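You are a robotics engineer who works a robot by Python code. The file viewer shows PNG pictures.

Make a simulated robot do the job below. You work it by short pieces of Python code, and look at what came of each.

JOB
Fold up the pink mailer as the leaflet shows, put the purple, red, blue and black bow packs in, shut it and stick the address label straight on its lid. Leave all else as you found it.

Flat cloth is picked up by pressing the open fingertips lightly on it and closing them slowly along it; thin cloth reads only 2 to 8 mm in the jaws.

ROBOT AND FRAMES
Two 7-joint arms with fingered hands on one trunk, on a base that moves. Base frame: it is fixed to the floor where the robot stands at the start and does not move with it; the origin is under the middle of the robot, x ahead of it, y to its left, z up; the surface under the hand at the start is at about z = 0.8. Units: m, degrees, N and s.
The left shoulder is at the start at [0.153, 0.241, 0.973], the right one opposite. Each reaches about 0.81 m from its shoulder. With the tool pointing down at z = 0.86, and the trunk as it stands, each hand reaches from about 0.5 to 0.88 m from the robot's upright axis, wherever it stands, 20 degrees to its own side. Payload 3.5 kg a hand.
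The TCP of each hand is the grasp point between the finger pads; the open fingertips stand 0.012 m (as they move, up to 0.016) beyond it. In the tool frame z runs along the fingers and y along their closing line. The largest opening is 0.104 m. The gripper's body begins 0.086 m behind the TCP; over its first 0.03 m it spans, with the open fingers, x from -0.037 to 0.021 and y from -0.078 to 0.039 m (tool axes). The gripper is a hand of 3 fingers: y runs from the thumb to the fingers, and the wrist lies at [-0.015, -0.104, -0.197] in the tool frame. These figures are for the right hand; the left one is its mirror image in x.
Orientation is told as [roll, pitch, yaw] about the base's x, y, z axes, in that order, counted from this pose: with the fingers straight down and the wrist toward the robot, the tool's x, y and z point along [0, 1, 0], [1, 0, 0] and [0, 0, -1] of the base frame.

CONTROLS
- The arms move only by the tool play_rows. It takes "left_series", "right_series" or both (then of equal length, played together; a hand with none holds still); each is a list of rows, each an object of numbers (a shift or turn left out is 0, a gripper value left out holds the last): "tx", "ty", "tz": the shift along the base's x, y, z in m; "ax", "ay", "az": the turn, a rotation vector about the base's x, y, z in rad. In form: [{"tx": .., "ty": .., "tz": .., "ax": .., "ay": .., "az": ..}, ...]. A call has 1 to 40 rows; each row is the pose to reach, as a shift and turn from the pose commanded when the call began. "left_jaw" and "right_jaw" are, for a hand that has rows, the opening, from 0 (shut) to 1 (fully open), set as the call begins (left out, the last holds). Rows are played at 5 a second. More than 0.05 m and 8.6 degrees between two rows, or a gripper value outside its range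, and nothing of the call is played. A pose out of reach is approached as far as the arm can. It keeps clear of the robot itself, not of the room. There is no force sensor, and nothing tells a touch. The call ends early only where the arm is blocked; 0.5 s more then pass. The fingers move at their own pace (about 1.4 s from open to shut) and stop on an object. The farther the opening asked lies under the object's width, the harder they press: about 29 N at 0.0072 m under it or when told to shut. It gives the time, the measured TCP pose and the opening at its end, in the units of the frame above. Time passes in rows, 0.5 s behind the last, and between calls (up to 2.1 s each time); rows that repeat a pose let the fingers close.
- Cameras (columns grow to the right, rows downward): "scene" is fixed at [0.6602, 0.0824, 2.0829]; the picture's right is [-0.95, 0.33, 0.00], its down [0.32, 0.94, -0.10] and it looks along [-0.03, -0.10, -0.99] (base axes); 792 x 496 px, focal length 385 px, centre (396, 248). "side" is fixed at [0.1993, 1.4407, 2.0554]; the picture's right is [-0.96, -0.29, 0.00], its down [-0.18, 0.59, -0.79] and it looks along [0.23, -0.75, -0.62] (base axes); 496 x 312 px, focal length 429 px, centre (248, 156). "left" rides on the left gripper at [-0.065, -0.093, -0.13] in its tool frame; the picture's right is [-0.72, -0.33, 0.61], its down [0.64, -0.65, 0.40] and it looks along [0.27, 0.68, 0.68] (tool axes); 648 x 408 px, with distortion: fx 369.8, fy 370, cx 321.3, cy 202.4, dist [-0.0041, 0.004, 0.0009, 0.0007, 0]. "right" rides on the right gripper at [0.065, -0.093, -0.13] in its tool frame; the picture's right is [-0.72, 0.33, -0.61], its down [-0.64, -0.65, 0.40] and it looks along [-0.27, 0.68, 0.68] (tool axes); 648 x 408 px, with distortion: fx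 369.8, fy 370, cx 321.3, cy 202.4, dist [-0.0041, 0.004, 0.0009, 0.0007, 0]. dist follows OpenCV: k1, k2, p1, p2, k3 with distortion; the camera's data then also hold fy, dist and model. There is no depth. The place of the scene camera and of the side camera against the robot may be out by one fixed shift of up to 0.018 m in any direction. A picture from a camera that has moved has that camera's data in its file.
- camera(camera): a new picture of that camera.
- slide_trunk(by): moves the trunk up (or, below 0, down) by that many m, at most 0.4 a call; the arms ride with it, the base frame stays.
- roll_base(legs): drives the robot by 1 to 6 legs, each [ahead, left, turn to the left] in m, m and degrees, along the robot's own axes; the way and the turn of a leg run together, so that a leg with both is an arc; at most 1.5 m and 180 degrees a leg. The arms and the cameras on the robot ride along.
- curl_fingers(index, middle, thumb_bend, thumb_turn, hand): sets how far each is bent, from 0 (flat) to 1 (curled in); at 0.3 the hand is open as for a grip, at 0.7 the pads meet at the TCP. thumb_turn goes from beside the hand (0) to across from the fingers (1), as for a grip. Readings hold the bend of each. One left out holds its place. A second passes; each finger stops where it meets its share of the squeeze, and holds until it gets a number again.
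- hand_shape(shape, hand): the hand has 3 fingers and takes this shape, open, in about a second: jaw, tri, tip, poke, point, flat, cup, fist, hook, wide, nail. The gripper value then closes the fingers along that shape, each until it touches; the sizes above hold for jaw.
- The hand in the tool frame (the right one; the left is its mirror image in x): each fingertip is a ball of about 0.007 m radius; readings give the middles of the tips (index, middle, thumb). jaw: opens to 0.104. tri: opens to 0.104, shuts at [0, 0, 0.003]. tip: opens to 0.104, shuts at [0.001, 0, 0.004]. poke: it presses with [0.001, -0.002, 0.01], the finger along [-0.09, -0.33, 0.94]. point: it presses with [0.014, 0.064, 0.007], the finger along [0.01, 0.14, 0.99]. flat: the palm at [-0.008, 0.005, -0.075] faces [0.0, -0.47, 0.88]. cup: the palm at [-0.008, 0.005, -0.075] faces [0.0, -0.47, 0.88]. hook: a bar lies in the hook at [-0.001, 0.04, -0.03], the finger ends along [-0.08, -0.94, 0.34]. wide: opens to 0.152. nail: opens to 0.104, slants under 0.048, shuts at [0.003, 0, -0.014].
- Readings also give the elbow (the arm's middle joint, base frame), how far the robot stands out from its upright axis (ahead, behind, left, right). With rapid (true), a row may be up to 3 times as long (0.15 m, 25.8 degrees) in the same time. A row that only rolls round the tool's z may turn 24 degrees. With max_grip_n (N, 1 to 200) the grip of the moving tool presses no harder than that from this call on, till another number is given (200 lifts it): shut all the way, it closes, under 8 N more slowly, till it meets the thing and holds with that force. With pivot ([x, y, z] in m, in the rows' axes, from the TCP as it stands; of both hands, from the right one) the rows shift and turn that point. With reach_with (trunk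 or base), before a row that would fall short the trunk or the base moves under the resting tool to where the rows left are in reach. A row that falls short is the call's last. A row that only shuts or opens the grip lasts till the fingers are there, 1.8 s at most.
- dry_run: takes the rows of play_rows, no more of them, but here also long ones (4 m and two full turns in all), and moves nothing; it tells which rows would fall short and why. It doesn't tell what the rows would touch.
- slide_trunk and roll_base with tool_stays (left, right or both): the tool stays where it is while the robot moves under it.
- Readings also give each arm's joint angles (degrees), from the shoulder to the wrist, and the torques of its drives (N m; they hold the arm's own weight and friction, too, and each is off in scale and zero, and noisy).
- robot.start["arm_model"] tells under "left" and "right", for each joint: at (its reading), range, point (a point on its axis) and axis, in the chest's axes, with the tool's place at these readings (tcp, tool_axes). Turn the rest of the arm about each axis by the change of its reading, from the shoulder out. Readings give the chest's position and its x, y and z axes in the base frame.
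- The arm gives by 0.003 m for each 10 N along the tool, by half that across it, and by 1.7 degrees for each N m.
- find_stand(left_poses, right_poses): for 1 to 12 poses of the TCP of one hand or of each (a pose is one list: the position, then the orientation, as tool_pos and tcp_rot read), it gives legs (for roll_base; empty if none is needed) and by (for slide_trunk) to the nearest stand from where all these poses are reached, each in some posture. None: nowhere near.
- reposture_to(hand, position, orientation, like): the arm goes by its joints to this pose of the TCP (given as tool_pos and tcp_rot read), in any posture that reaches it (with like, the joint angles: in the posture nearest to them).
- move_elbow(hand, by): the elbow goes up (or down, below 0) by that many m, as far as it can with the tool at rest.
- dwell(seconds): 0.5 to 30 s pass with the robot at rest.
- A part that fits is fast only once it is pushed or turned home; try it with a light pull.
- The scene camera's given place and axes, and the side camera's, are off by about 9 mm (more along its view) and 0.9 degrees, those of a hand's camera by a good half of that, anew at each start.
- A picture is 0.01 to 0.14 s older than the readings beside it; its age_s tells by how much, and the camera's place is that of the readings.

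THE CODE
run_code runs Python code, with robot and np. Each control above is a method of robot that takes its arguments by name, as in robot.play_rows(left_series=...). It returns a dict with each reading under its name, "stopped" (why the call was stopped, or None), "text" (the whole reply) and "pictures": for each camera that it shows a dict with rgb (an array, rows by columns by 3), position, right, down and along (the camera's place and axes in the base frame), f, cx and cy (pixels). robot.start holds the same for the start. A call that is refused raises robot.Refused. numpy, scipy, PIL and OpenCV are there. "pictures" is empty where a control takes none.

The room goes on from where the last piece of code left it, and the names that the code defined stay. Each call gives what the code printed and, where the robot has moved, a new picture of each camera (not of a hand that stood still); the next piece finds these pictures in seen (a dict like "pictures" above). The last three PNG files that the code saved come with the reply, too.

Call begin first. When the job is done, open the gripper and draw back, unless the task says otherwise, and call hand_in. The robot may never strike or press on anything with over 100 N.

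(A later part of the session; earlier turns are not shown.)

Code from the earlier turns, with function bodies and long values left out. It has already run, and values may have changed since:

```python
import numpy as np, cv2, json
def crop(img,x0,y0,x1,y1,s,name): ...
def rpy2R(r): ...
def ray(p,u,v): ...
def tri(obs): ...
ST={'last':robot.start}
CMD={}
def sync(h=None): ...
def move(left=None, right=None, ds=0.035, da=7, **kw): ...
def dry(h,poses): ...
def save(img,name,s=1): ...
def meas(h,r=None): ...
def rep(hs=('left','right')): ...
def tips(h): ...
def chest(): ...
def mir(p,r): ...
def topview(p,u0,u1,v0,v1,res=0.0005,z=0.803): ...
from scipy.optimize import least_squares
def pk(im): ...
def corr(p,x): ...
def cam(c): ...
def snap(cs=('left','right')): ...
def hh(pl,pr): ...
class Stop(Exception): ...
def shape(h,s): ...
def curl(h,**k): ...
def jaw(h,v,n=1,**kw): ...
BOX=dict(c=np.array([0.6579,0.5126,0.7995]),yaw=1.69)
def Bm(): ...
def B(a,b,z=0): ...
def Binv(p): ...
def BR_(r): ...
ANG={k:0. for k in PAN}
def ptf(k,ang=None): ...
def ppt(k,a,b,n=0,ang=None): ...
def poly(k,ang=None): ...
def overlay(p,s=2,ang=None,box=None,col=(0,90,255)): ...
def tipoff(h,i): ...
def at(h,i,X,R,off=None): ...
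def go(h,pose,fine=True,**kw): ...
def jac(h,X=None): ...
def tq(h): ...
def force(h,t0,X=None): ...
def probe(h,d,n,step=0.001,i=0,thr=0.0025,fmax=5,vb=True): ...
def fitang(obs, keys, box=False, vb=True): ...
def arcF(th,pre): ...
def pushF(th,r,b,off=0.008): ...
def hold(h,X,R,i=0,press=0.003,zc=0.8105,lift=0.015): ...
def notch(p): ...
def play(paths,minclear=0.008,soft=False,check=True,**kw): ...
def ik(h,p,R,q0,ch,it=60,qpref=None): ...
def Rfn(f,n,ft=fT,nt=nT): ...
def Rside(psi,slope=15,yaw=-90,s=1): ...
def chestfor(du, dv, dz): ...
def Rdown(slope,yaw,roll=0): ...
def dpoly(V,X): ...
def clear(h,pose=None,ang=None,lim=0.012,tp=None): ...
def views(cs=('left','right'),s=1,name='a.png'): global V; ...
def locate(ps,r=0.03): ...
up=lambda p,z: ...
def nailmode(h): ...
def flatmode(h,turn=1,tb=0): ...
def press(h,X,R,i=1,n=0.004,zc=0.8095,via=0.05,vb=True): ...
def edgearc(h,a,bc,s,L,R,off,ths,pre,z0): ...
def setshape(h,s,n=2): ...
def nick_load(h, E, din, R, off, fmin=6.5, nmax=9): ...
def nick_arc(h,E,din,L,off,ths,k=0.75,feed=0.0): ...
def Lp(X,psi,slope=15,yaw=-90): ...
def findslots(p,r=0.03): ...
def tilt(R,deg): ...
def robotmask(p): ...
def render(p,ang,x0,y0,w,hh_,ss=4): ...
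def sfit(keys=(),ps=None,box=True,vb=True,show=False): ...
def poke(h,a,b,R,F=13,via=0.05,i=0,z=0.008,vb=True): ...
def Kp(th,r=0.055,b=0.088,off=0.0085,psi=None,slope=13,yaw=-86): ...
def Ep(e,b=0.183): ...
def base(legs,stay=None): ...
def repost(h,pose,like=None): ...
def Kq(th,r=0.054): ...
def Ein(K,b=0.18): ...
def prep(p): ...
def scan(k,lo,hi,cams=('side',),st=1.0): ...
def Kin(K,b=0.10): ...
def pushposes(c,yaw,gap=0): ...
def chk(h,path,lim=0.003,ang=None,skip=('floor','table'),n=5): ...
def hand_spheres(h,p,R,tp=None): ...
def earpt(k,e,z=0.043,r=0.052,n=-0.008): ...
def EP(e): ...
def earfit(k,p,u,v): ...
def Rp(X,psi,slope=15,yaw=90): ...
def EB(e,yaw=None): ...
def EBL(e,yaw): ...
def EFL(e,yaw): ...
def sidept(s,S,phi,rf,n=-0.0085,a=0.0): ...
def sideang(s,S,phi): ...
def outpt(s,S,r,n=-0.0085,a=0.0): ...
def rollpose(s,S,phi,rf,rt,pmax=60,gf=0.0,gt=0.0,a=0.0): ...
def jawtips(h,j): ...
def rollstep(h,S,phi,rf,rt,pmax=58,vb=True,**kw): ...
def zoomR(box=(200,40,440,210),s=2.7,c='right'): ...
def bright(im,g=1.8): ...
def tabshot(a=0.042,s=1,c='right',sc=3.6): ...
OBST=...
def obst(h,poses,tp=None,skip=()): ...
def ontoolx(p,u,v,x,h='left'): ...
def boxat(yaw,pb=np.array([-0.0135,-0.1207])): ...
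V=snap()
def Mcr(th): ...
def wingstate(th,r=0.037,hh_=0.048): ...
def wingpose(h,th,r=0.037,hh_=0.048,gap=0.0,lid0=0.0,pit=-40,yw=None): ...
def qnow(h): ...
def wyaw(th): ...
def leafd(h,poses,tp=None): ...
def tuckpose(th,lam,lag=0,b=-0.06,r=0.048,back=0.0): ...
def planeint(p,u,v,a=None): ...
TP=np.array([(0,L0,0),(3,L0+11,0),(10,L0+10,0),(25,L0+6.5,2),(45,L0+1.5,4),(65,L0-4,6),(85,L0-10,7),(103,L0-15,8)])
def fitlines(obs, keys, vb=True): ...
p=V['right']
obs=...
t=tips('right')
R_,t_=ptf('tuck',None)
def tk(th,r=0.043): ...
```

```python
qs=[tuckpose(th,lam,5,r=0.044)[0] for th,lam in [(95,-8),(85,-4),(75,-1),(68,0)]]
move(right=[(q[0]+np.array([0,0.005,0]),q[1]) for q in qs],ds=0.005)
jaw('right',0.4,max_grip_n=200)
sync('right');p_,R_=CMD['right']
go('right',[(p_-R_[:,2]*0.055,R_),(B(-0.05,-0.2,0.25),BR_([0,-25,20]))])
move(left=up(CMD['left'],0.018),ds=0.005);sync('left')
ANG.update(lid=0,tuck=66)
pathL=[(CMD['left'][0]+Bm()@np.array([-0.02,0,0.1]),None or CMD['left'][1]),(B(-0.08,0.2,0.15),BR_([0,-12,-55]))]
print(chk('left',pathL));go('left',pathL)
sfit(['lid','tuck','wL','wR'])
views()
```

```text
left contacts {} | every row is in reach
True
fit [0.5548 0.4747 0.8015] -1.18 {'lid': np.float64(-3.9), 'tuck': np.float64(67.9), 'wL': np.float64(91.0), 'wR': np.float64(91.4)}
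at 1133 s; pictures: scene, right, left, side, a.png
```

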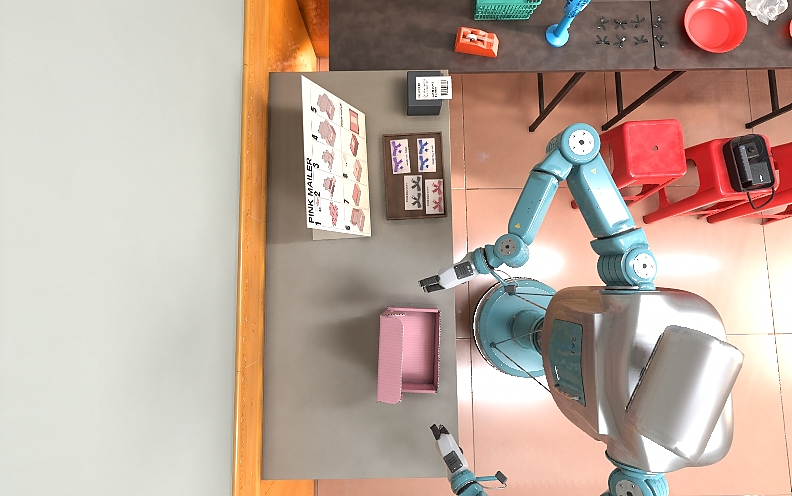

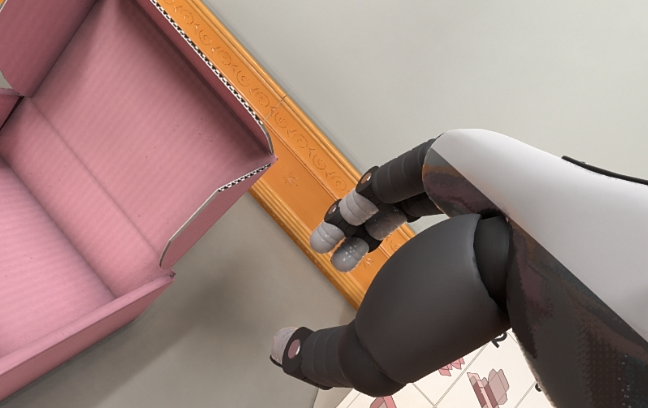

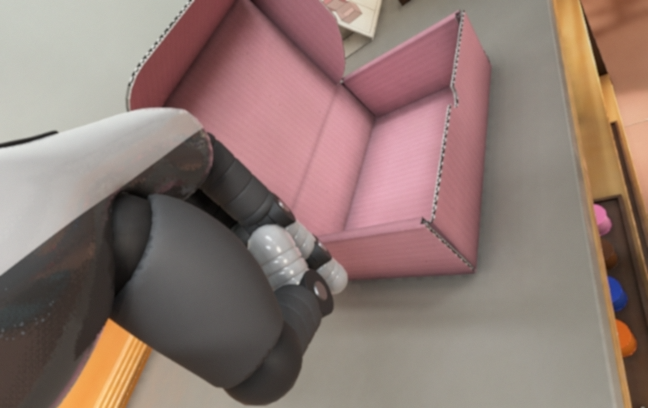

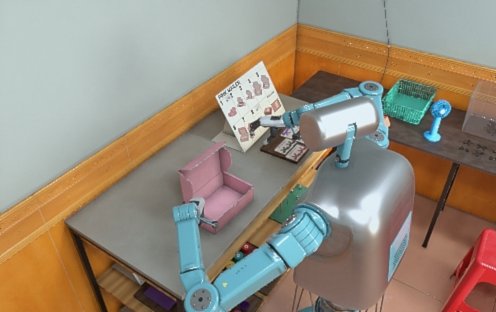

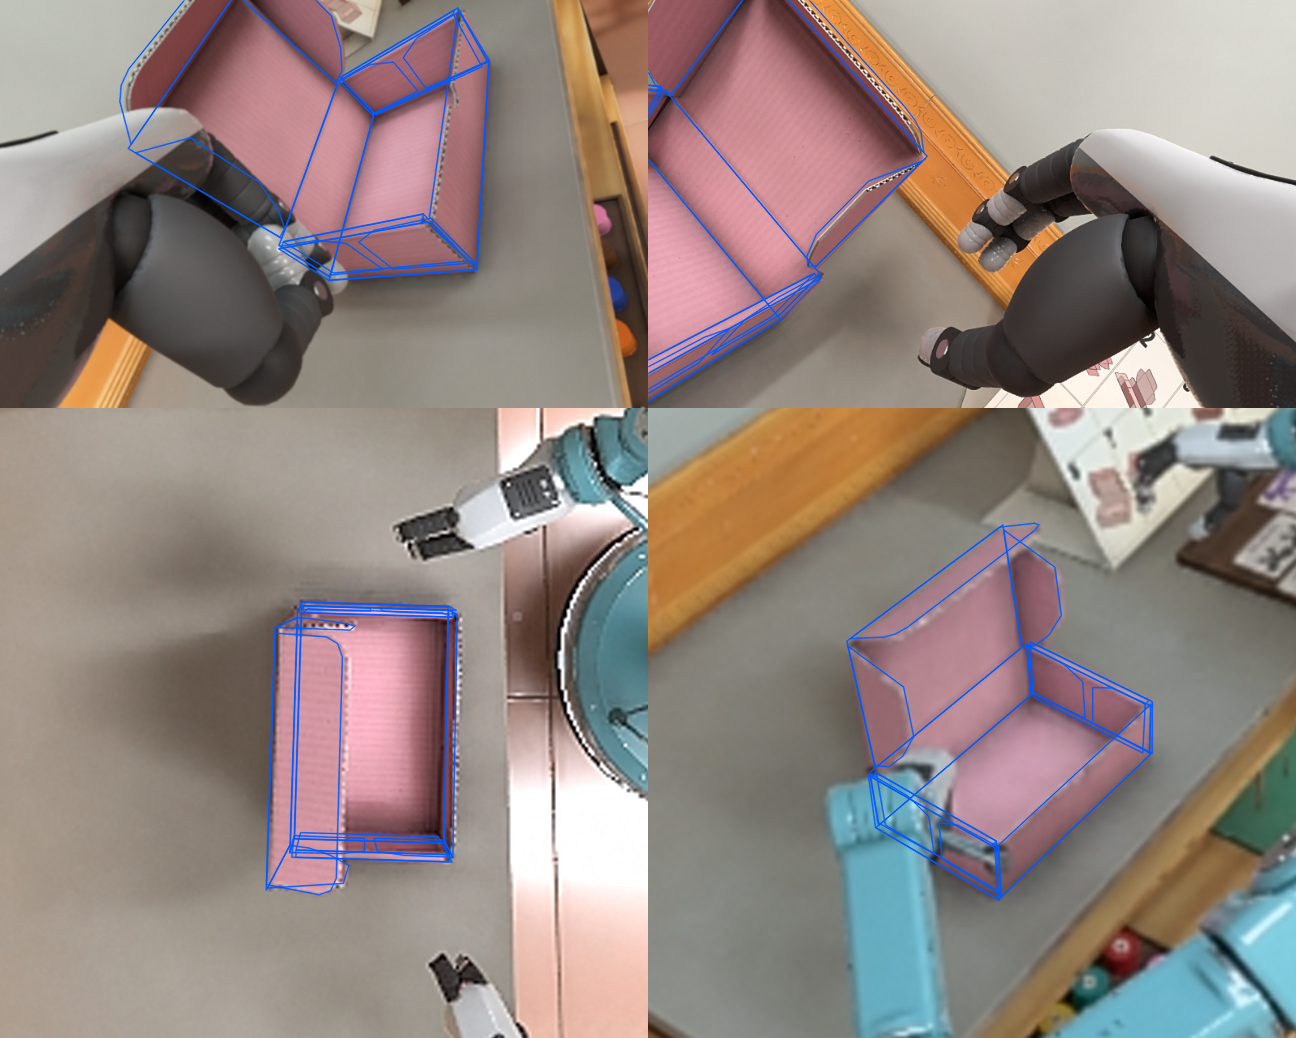

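```python
import inspect
rep()
V=None
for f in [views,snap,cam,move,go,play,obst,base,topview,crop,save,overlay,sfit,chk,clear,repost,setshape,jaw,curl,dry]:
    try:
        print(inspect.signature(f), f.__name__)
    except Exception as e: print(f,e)
views()
```

```text
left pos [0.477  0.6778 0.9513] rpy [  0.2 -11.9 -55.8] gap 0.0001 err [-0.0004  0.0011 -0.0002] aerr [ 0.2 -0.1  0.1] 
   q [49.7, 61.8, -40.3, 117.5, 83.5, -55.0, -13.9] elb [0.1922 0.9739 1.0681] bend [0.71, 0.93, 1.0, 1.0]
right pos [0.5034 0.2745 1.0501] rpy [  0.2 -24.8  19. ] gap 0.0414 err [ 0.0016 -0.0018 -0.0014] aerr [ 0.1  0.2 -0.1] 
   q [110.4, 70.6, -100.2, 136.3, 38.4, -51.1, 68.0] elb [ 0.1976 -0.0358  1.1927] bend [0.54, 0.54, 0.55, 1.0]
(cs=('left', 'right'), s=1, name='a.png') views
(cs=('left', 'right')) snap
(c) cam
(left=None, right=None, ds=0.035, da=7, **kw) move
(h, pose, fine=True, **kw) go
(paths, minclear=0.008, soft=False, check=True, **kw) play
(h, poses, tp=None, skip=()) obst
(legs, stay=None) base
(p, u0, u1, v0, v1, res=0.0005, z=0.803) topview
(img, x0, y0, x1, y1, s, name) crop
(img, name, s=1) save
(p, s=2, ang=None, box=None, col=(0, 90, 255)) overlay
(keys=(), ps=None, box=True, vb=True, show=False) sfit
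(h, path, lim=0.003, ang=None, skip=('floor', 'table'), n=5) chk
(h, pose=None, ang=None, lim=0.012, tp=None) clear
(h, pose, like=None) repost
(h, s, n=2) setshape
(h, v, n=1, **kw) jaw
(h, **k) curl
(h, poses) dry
at 1133 s; pictures: a.png
```

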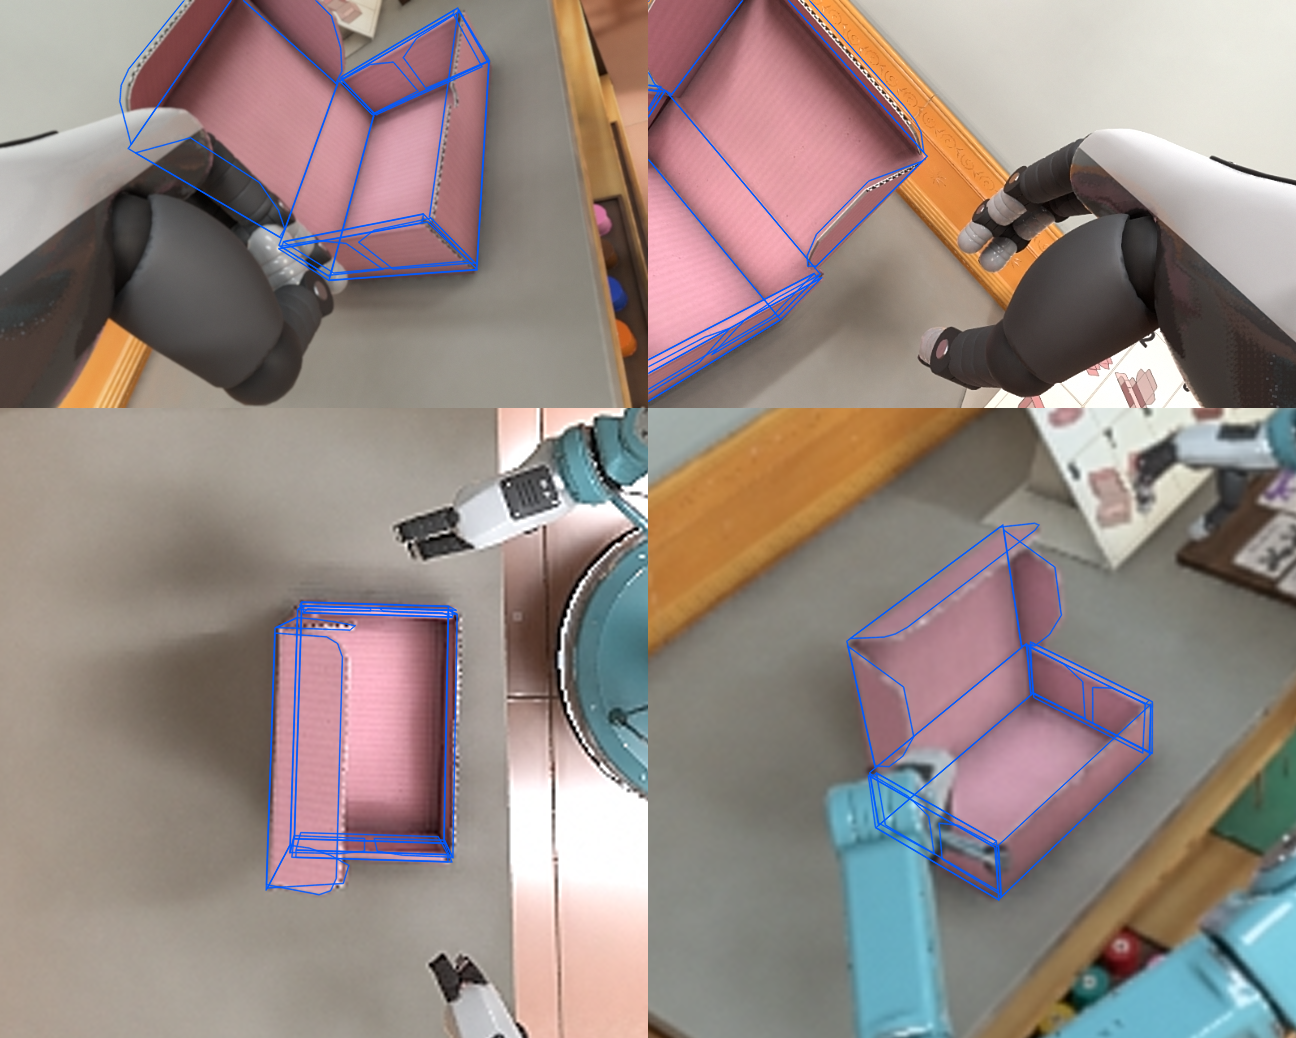

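```python
ps=cam('scene'); pd=cam('side')
save(ps['rgb'],'a.png',2)
save(pd['rgb'],'b.png',3)
crop(ps['rgb'],360,50,500,240,6,'c.png')
print(ST.keys())
```

```text
dict_keys(['last'])
at 1133 s; pictures: a.png, b.png, c.png
```

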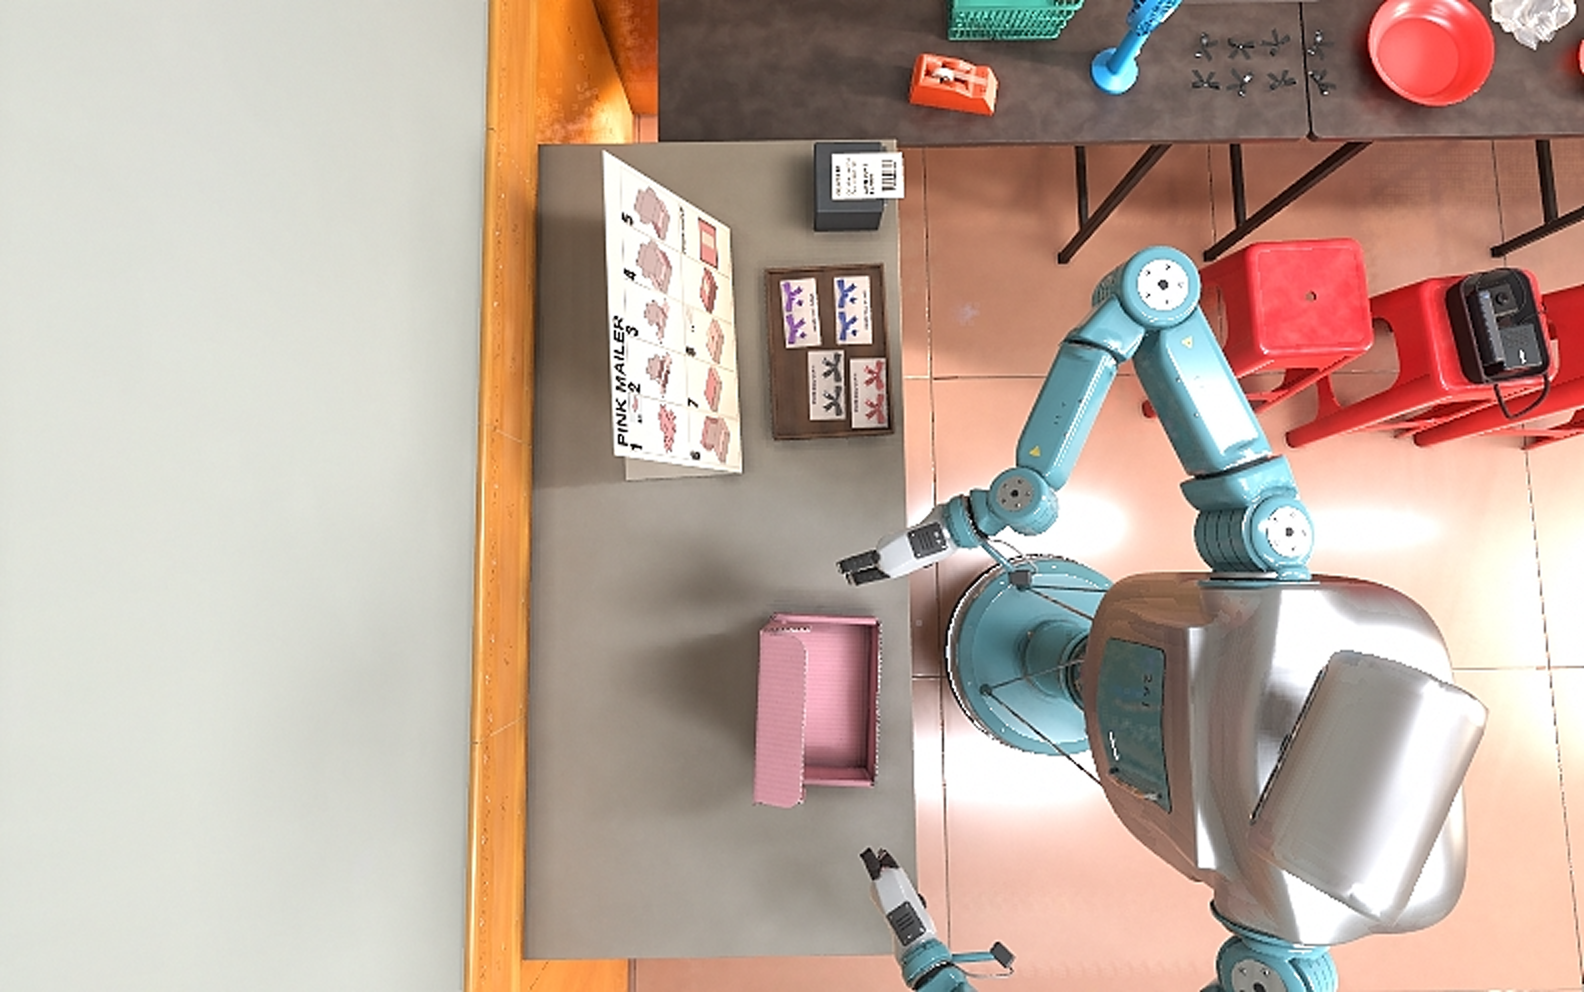

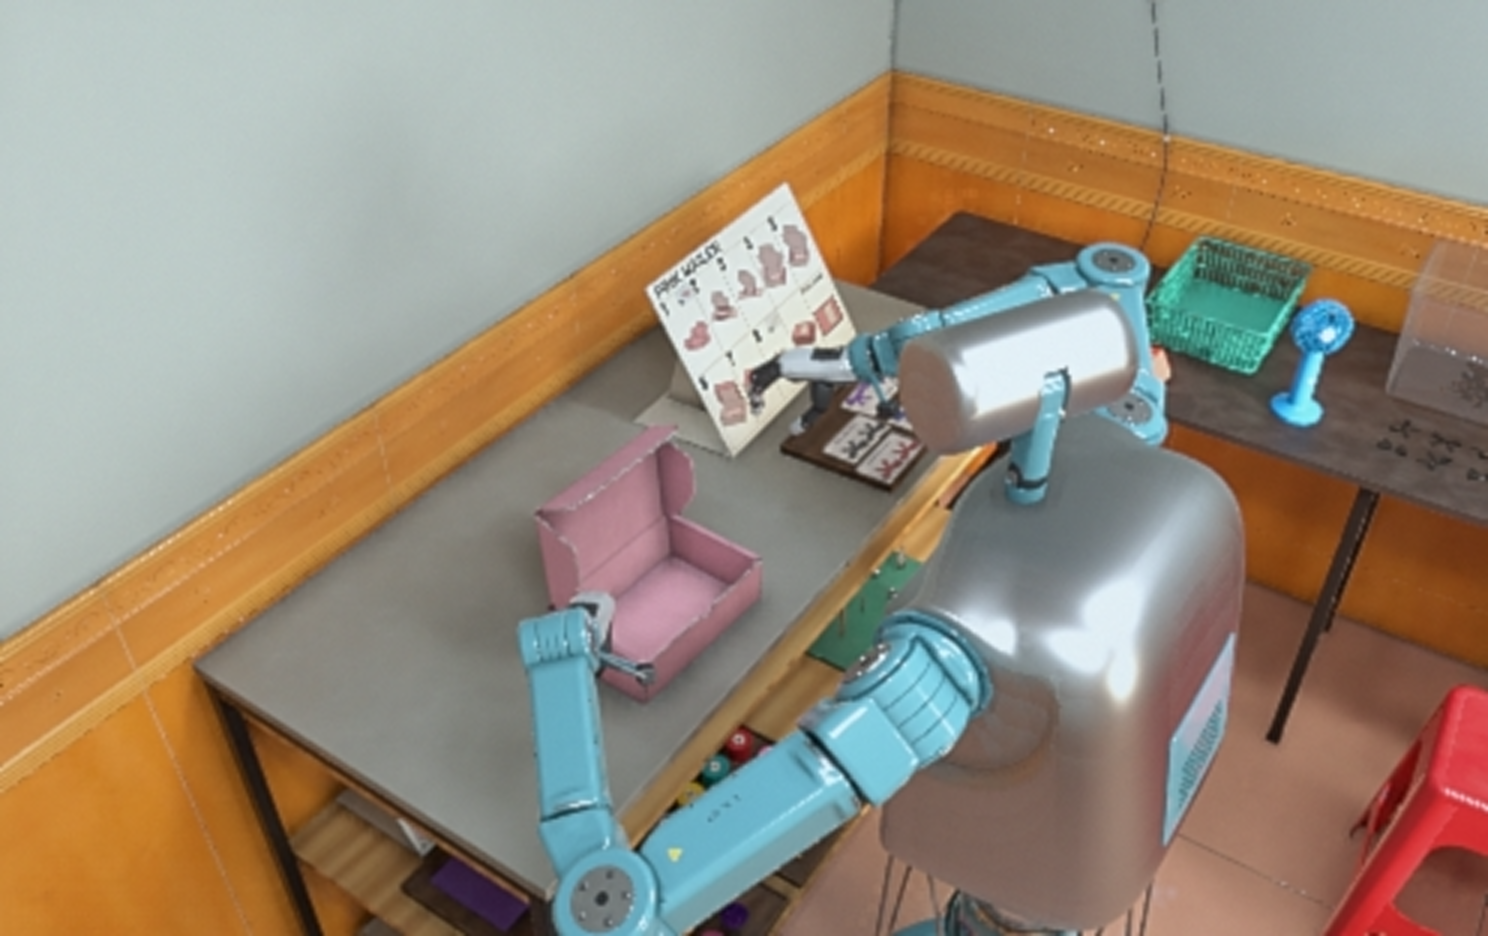

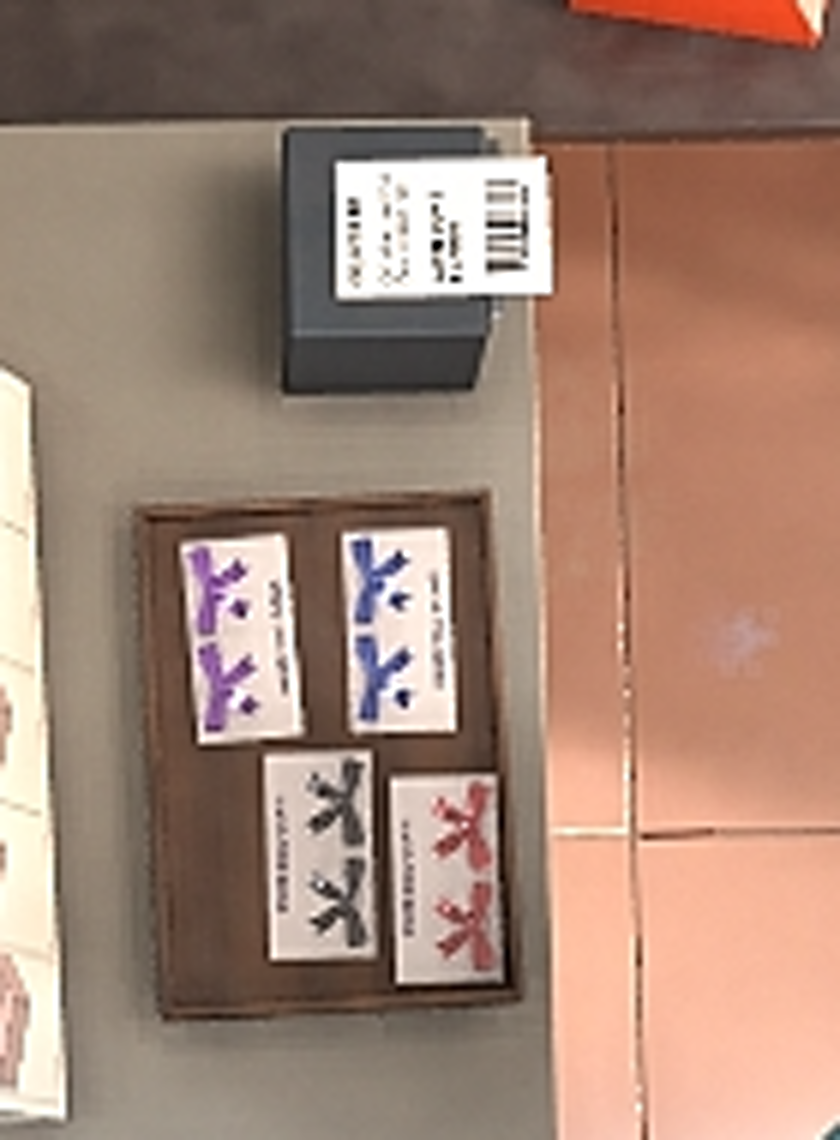

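```python
print(OBST)
print(chest())
```

```text
{'tray': ((0.41, -0.26, 0.7), (0.65, 0.07, 0.83)), 'leaf': ((0.67, -0.35, 0.7), (1.02, 0.125, 1.07)), 'block': ((0.39, -0.47, 0.7), (0.56, -0.29, 0.91))}
(array([0.0531, 0.4774, 1.1767]), array([[ 0.9884,  0.0012,  0.1519],
       [-0.0012,  1.    , -0.0004],
       [-0.1518,  0.0002,  0.9884]]))
at 1133 s; pictures: none, as the robot has not moved
```

```python
pl=(np.array([0.46,0.74,1.05]),BR_([0,-15,-30]))
pr=(np.array([0.48,0.25,1.02]),rpy2R([0,-15,10]))
print(chk('left',[pl]),chk('right',[pr]))
move(left=pl,right=pr)
base([[0,-0.34,0]])
rep()
p=cam('right');save(p['rgb'],'a.png',2)
```

```text
left contacts {} | every row is in reach
right contacts {} | every row is in reach
True True
base [-0.0019  0.1331] -0.3 []
left pos [0.4616 0.3941 1.0504] rpy [  0.2 -15.1 -31.2] gap 0.0001 err [0. 0. 0.] aerr [0. 0. 0.] 
   q [51.3, 79.2, -29.7, 131.9, 75.8, -55.8, 20.9] elb [0.1422 0.6718 1.1397] bend [0.71, 0.93, 1.0, 1.0]
right pos [ 0.479  -0.0958  1.02  ] rpy [  0.2 -15.4   9.4] gap 0.0414 err [0. 0. 0.] aerr [0. 0. 0.] 
   q [110.1, 70.7, -100.8, 138.0, 44.0, -62.6, 70.9] elb [ 0.1941 -0.3795  1.1928] bend [0.54, 0.54, 0.55, 1.0]
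at 1138 s; pictures: scene, right, left, side, a.png
```

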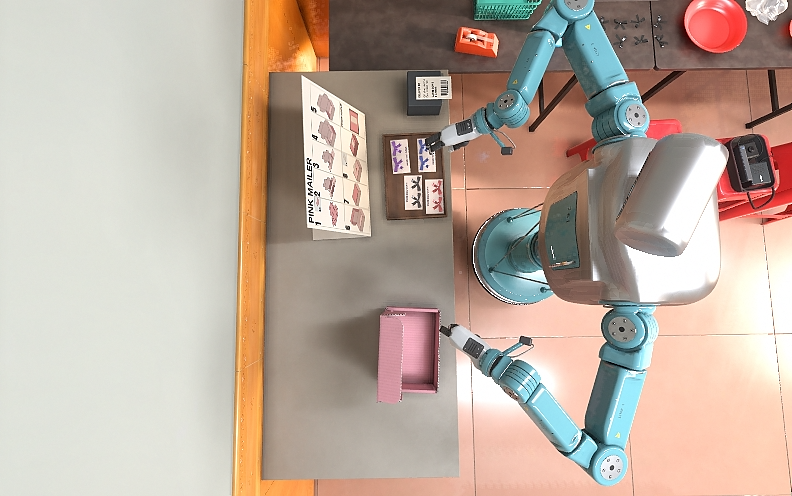

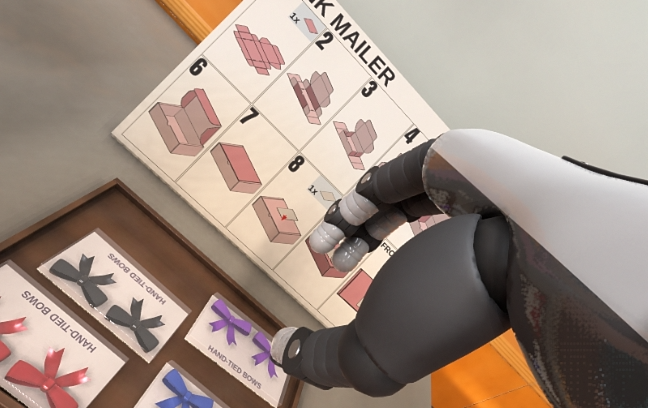

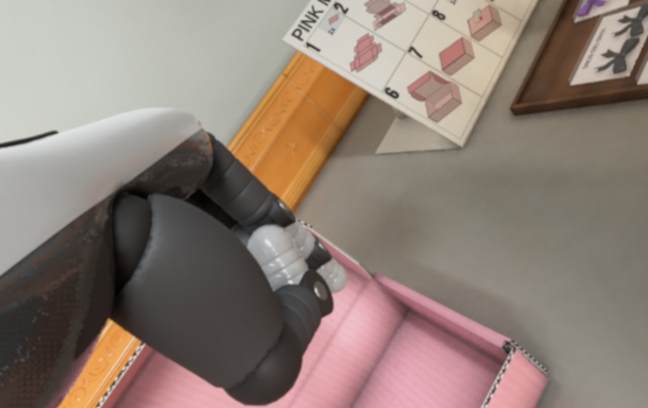

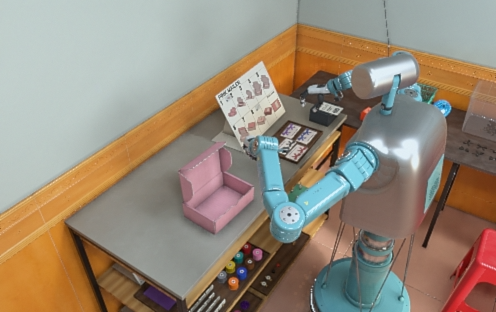

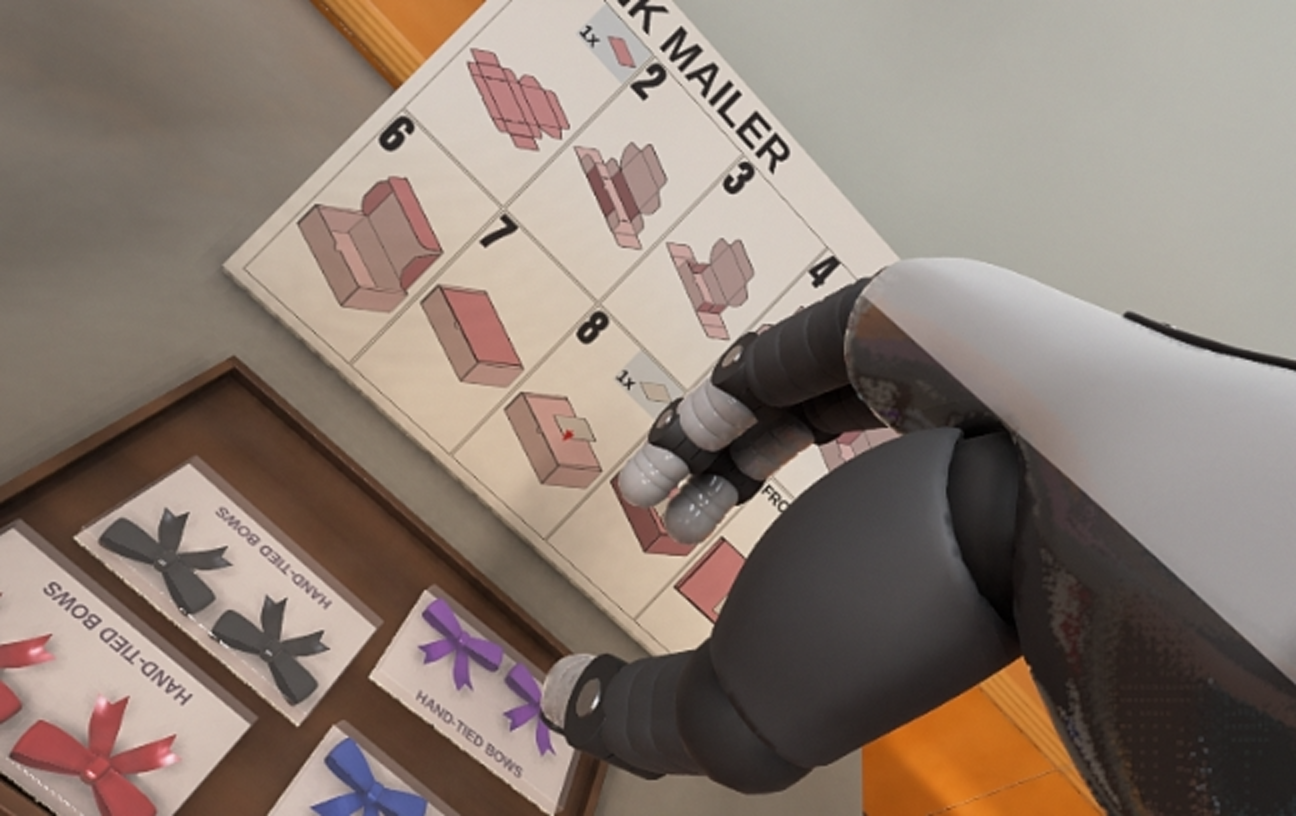

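```python
PV=[cam('right')]
base([[-0.08,0,0]])
for pose in [(np.array([0.42,-0.22,0.95]),rpy2R([0,0,10])),(np.array([0.42,-0.12,0.93]),rpy2R([0,0,10]))]:
    print(dry('right',[pose]).split('\n')[0],obst('right',[pose]))
```

```text
base [-0.0808  0.1381] -0.6 []
every row is in reach {'tray': 0.11, 'leaf': 0.202, 'block': 0.067}
every row is in reach {'tray': 0.09, 'leaf': 0.202, 'block': 0.158}
at 1139 s; pictures: scene, right, left, side
```

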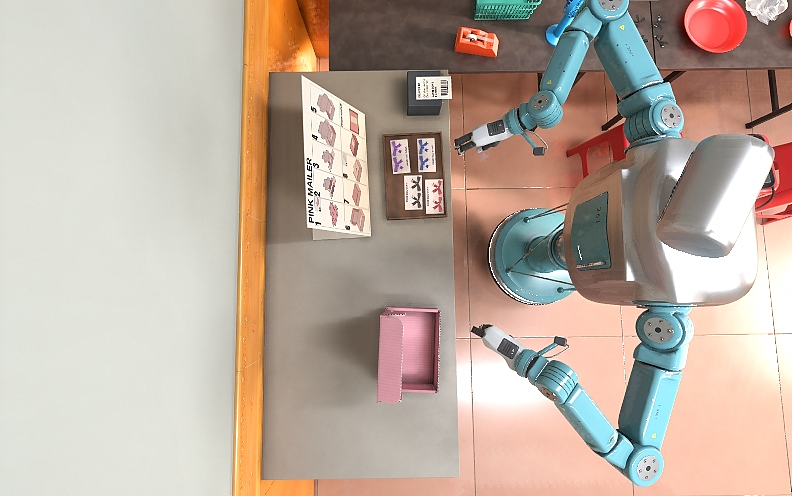

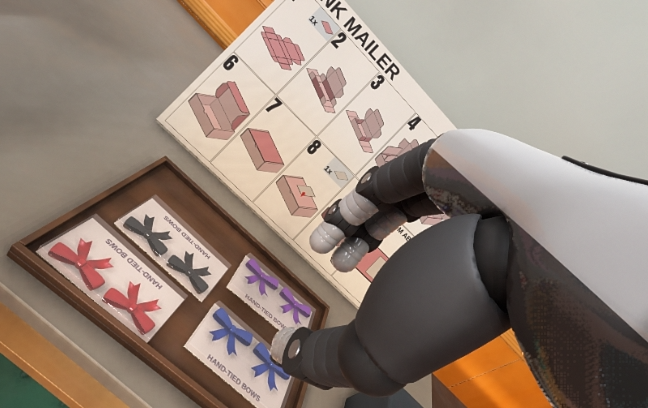

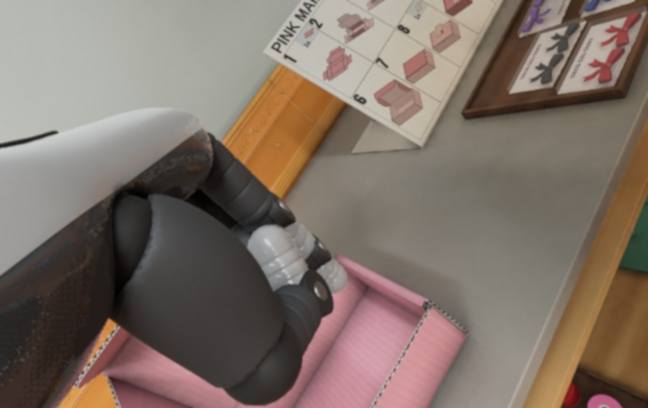

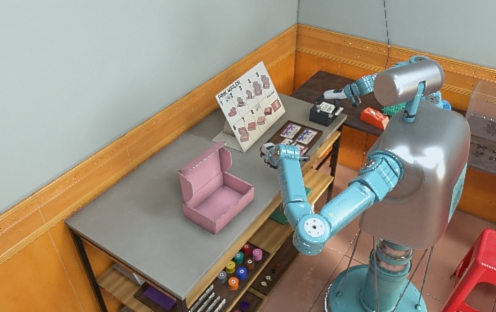

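```python
PV.append(cam('right'))
go('right',(np.array([0.44,-0.22,0.93]),rpy2R([0,0,10])),right_jaw=0.8)
PV.append(cam('right'))
go('right',(np.array([0.42,-0.10,0.89]),rpy2R([0,-5,10])))
PV.append(cam('right'))
save(PV[2]['rgb'],'a.png',2);save(PV[3]['rgb'],'b.png',2)
```

```text
at 1143 s; pictures: scene, right, side, a.png, b.png
```

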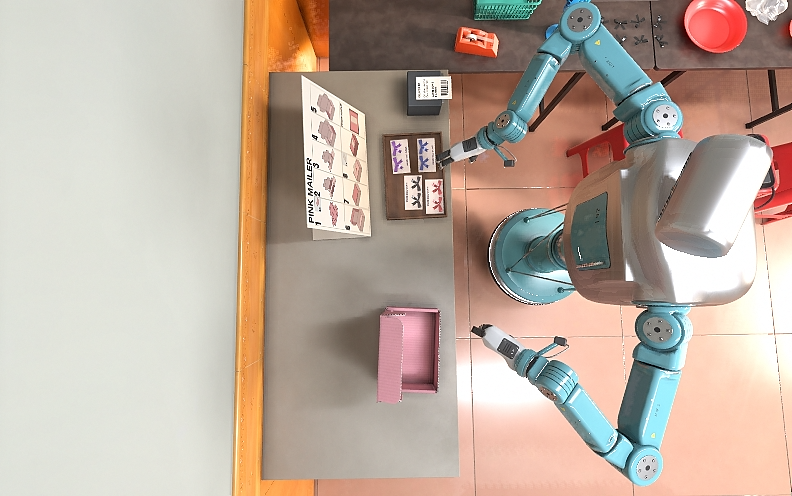

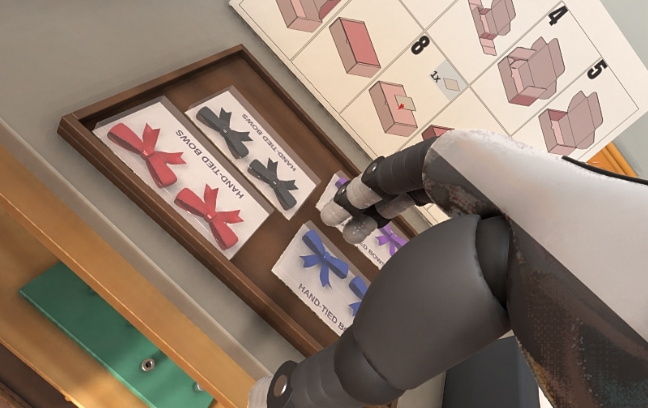

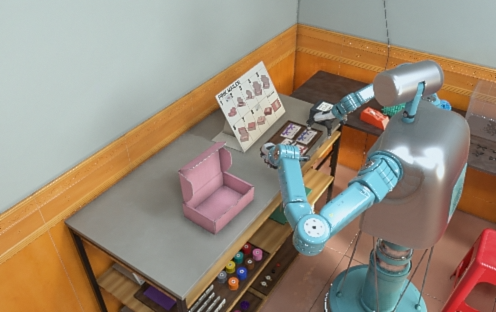

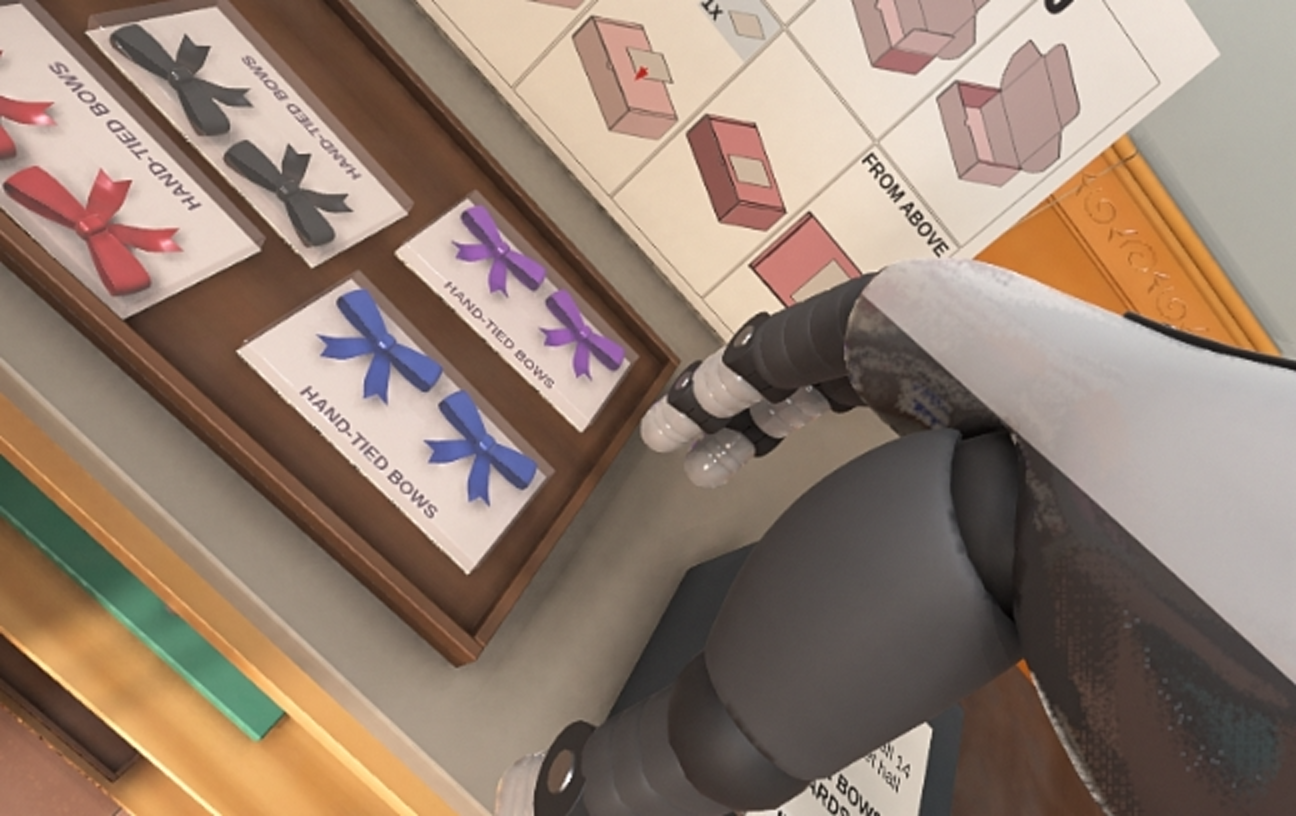

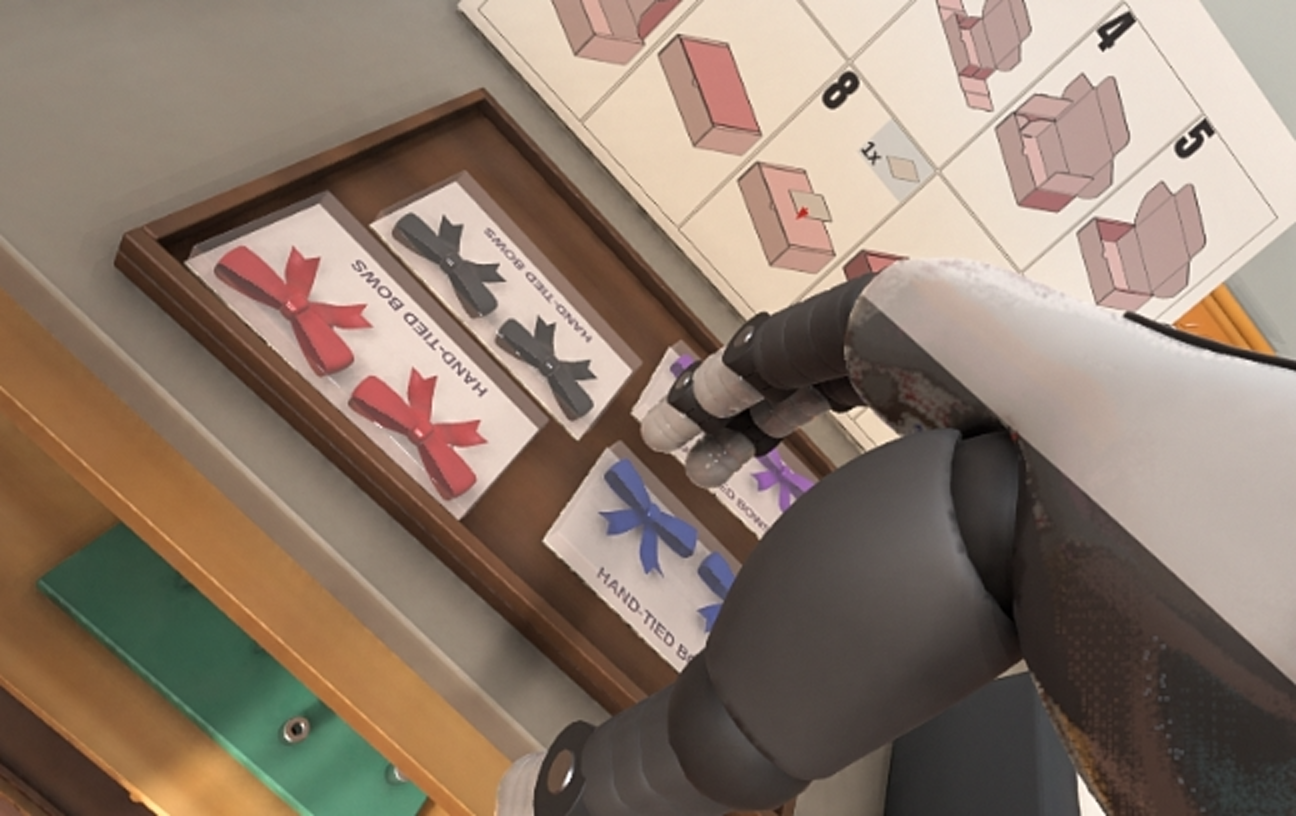

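```python
h2=lambda x,y:(x/2-0.25,y/2-0.25)
pairs={'blue nl bot':((237,351),(543,540)),'blue fl top':((358,270),(620,440)),'black nr bot':((312,267),(578,440)),'black fr top':((412,206),(641,362)),'black nl bot':((87,33),(369,227)),'red fr top':((265,241),(549,421)),'purple fl top':((473,190),(678,341)),'purple nl bot':((395,254),(632,414))}
crop(PV[2]['rgb'],100,60,350,340,4,'a.png')
crop(PV[3]['rgb'],50,40,350,300,4,'b.png')
```

```text
at 1143 s; pictures: a.png, b.png
```

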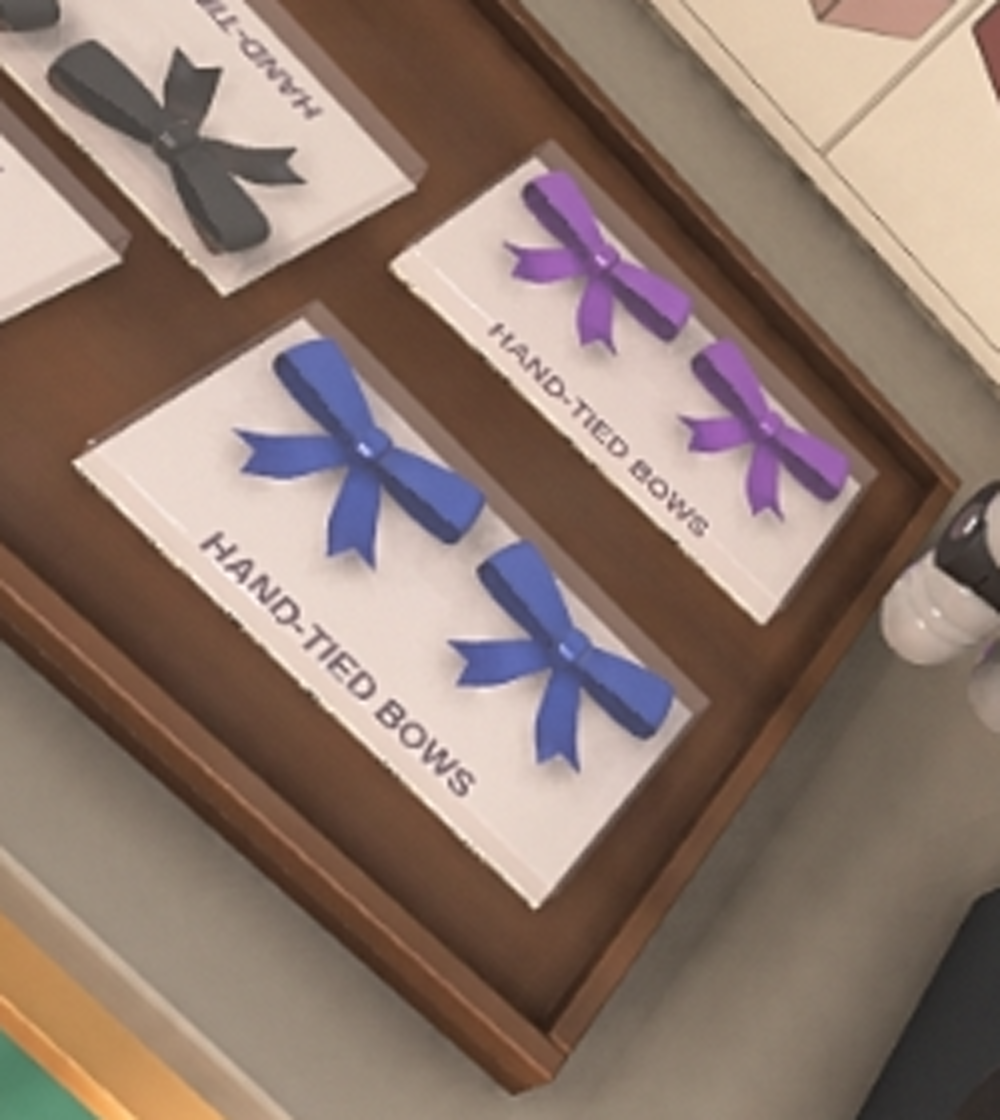

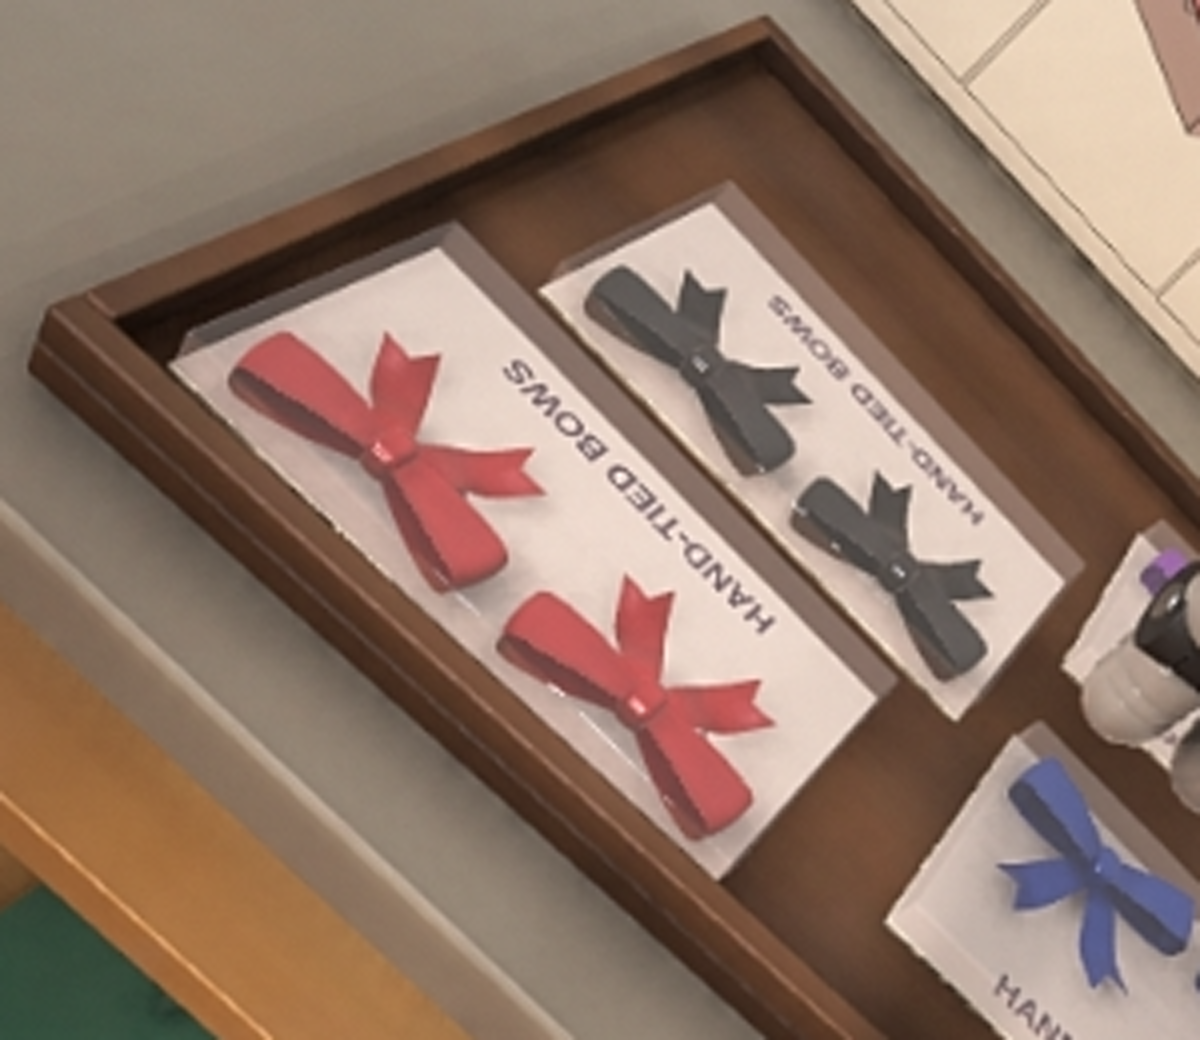

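```python
A=lambda x,y:(PV[2],100+x/4-0.375,60+y/4-0.375)
Bb=lambda x,y:(PV[3],50+x/4-0.375,40+y/4-0.375)
pairs={'blue nl bot':((73,463),(886,921)),'blue fl card':((303,317),(1014,737)),'blue fl top':((316,298),(1040,719)),'black nr bot':((223,297),(956,721)),'black fr card':((417,188),(1064,582)),'black fr top':((429,167),(1085,566)),'red fr card':((122,258),(877,701)),'red fr top':((131,237),(898,684)),'purple fl top':((552,139),(1160,518)),'purple fl card':((538,154),(1143,533)),'purple nl bot':((389,265),(1062,665))}
for k,(a,b) in pairs.items():
    X,e=tri([A(*a),Bb(*b)]);print(k,X.round(4),np.round(e,4))
t2=topview(PV[2],0.38,0.68,-0.28,0.10,res=0.0004,z=0.805);t3=topview(PV[3],0.38,0.68,-0.28,0.10,res=0.0004,z=0.805)
save(t2,'a.png');save(t3,'b.png')
```

```text
blue nl bot [ 0.4714 -0.1004  0.8075] [0.0003 0.0003]
blue fl card [ 0.5287 -0.098   0.8076] [0.0007 0.0007]
blue fl top [ 0.5282 -0.0982  0.8161] [0.0003 0.0003]
black nr bot [ 0.5182 -0.0868  0.8079] [0.0001 0.0001]
black fr card [ 0.5771 -0.0849  0.8072] [0.0005 0.0005]
black fr top [ 0.5761 -0.0848  0.8154] [0.0005 0.0005]
red fr card [ 0.5062 -0.0723  0.8086] [0.0008 0.0008]
red fr top [ 0.5059 -0.0723  0.8159] [0.0007 0.0007]
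purple fl top [ 0.6143 -0.0914  0.8144] [0.0004 0.0004]
purple fl card [ 0.6127 -0.0915  0.809 ] [0.0006 0.0006]
purple nl bot [ 0.556  -0.0967  0.8071] [0.0003 0.0003]
at 1143 s; pictures: a.png, b.png
```

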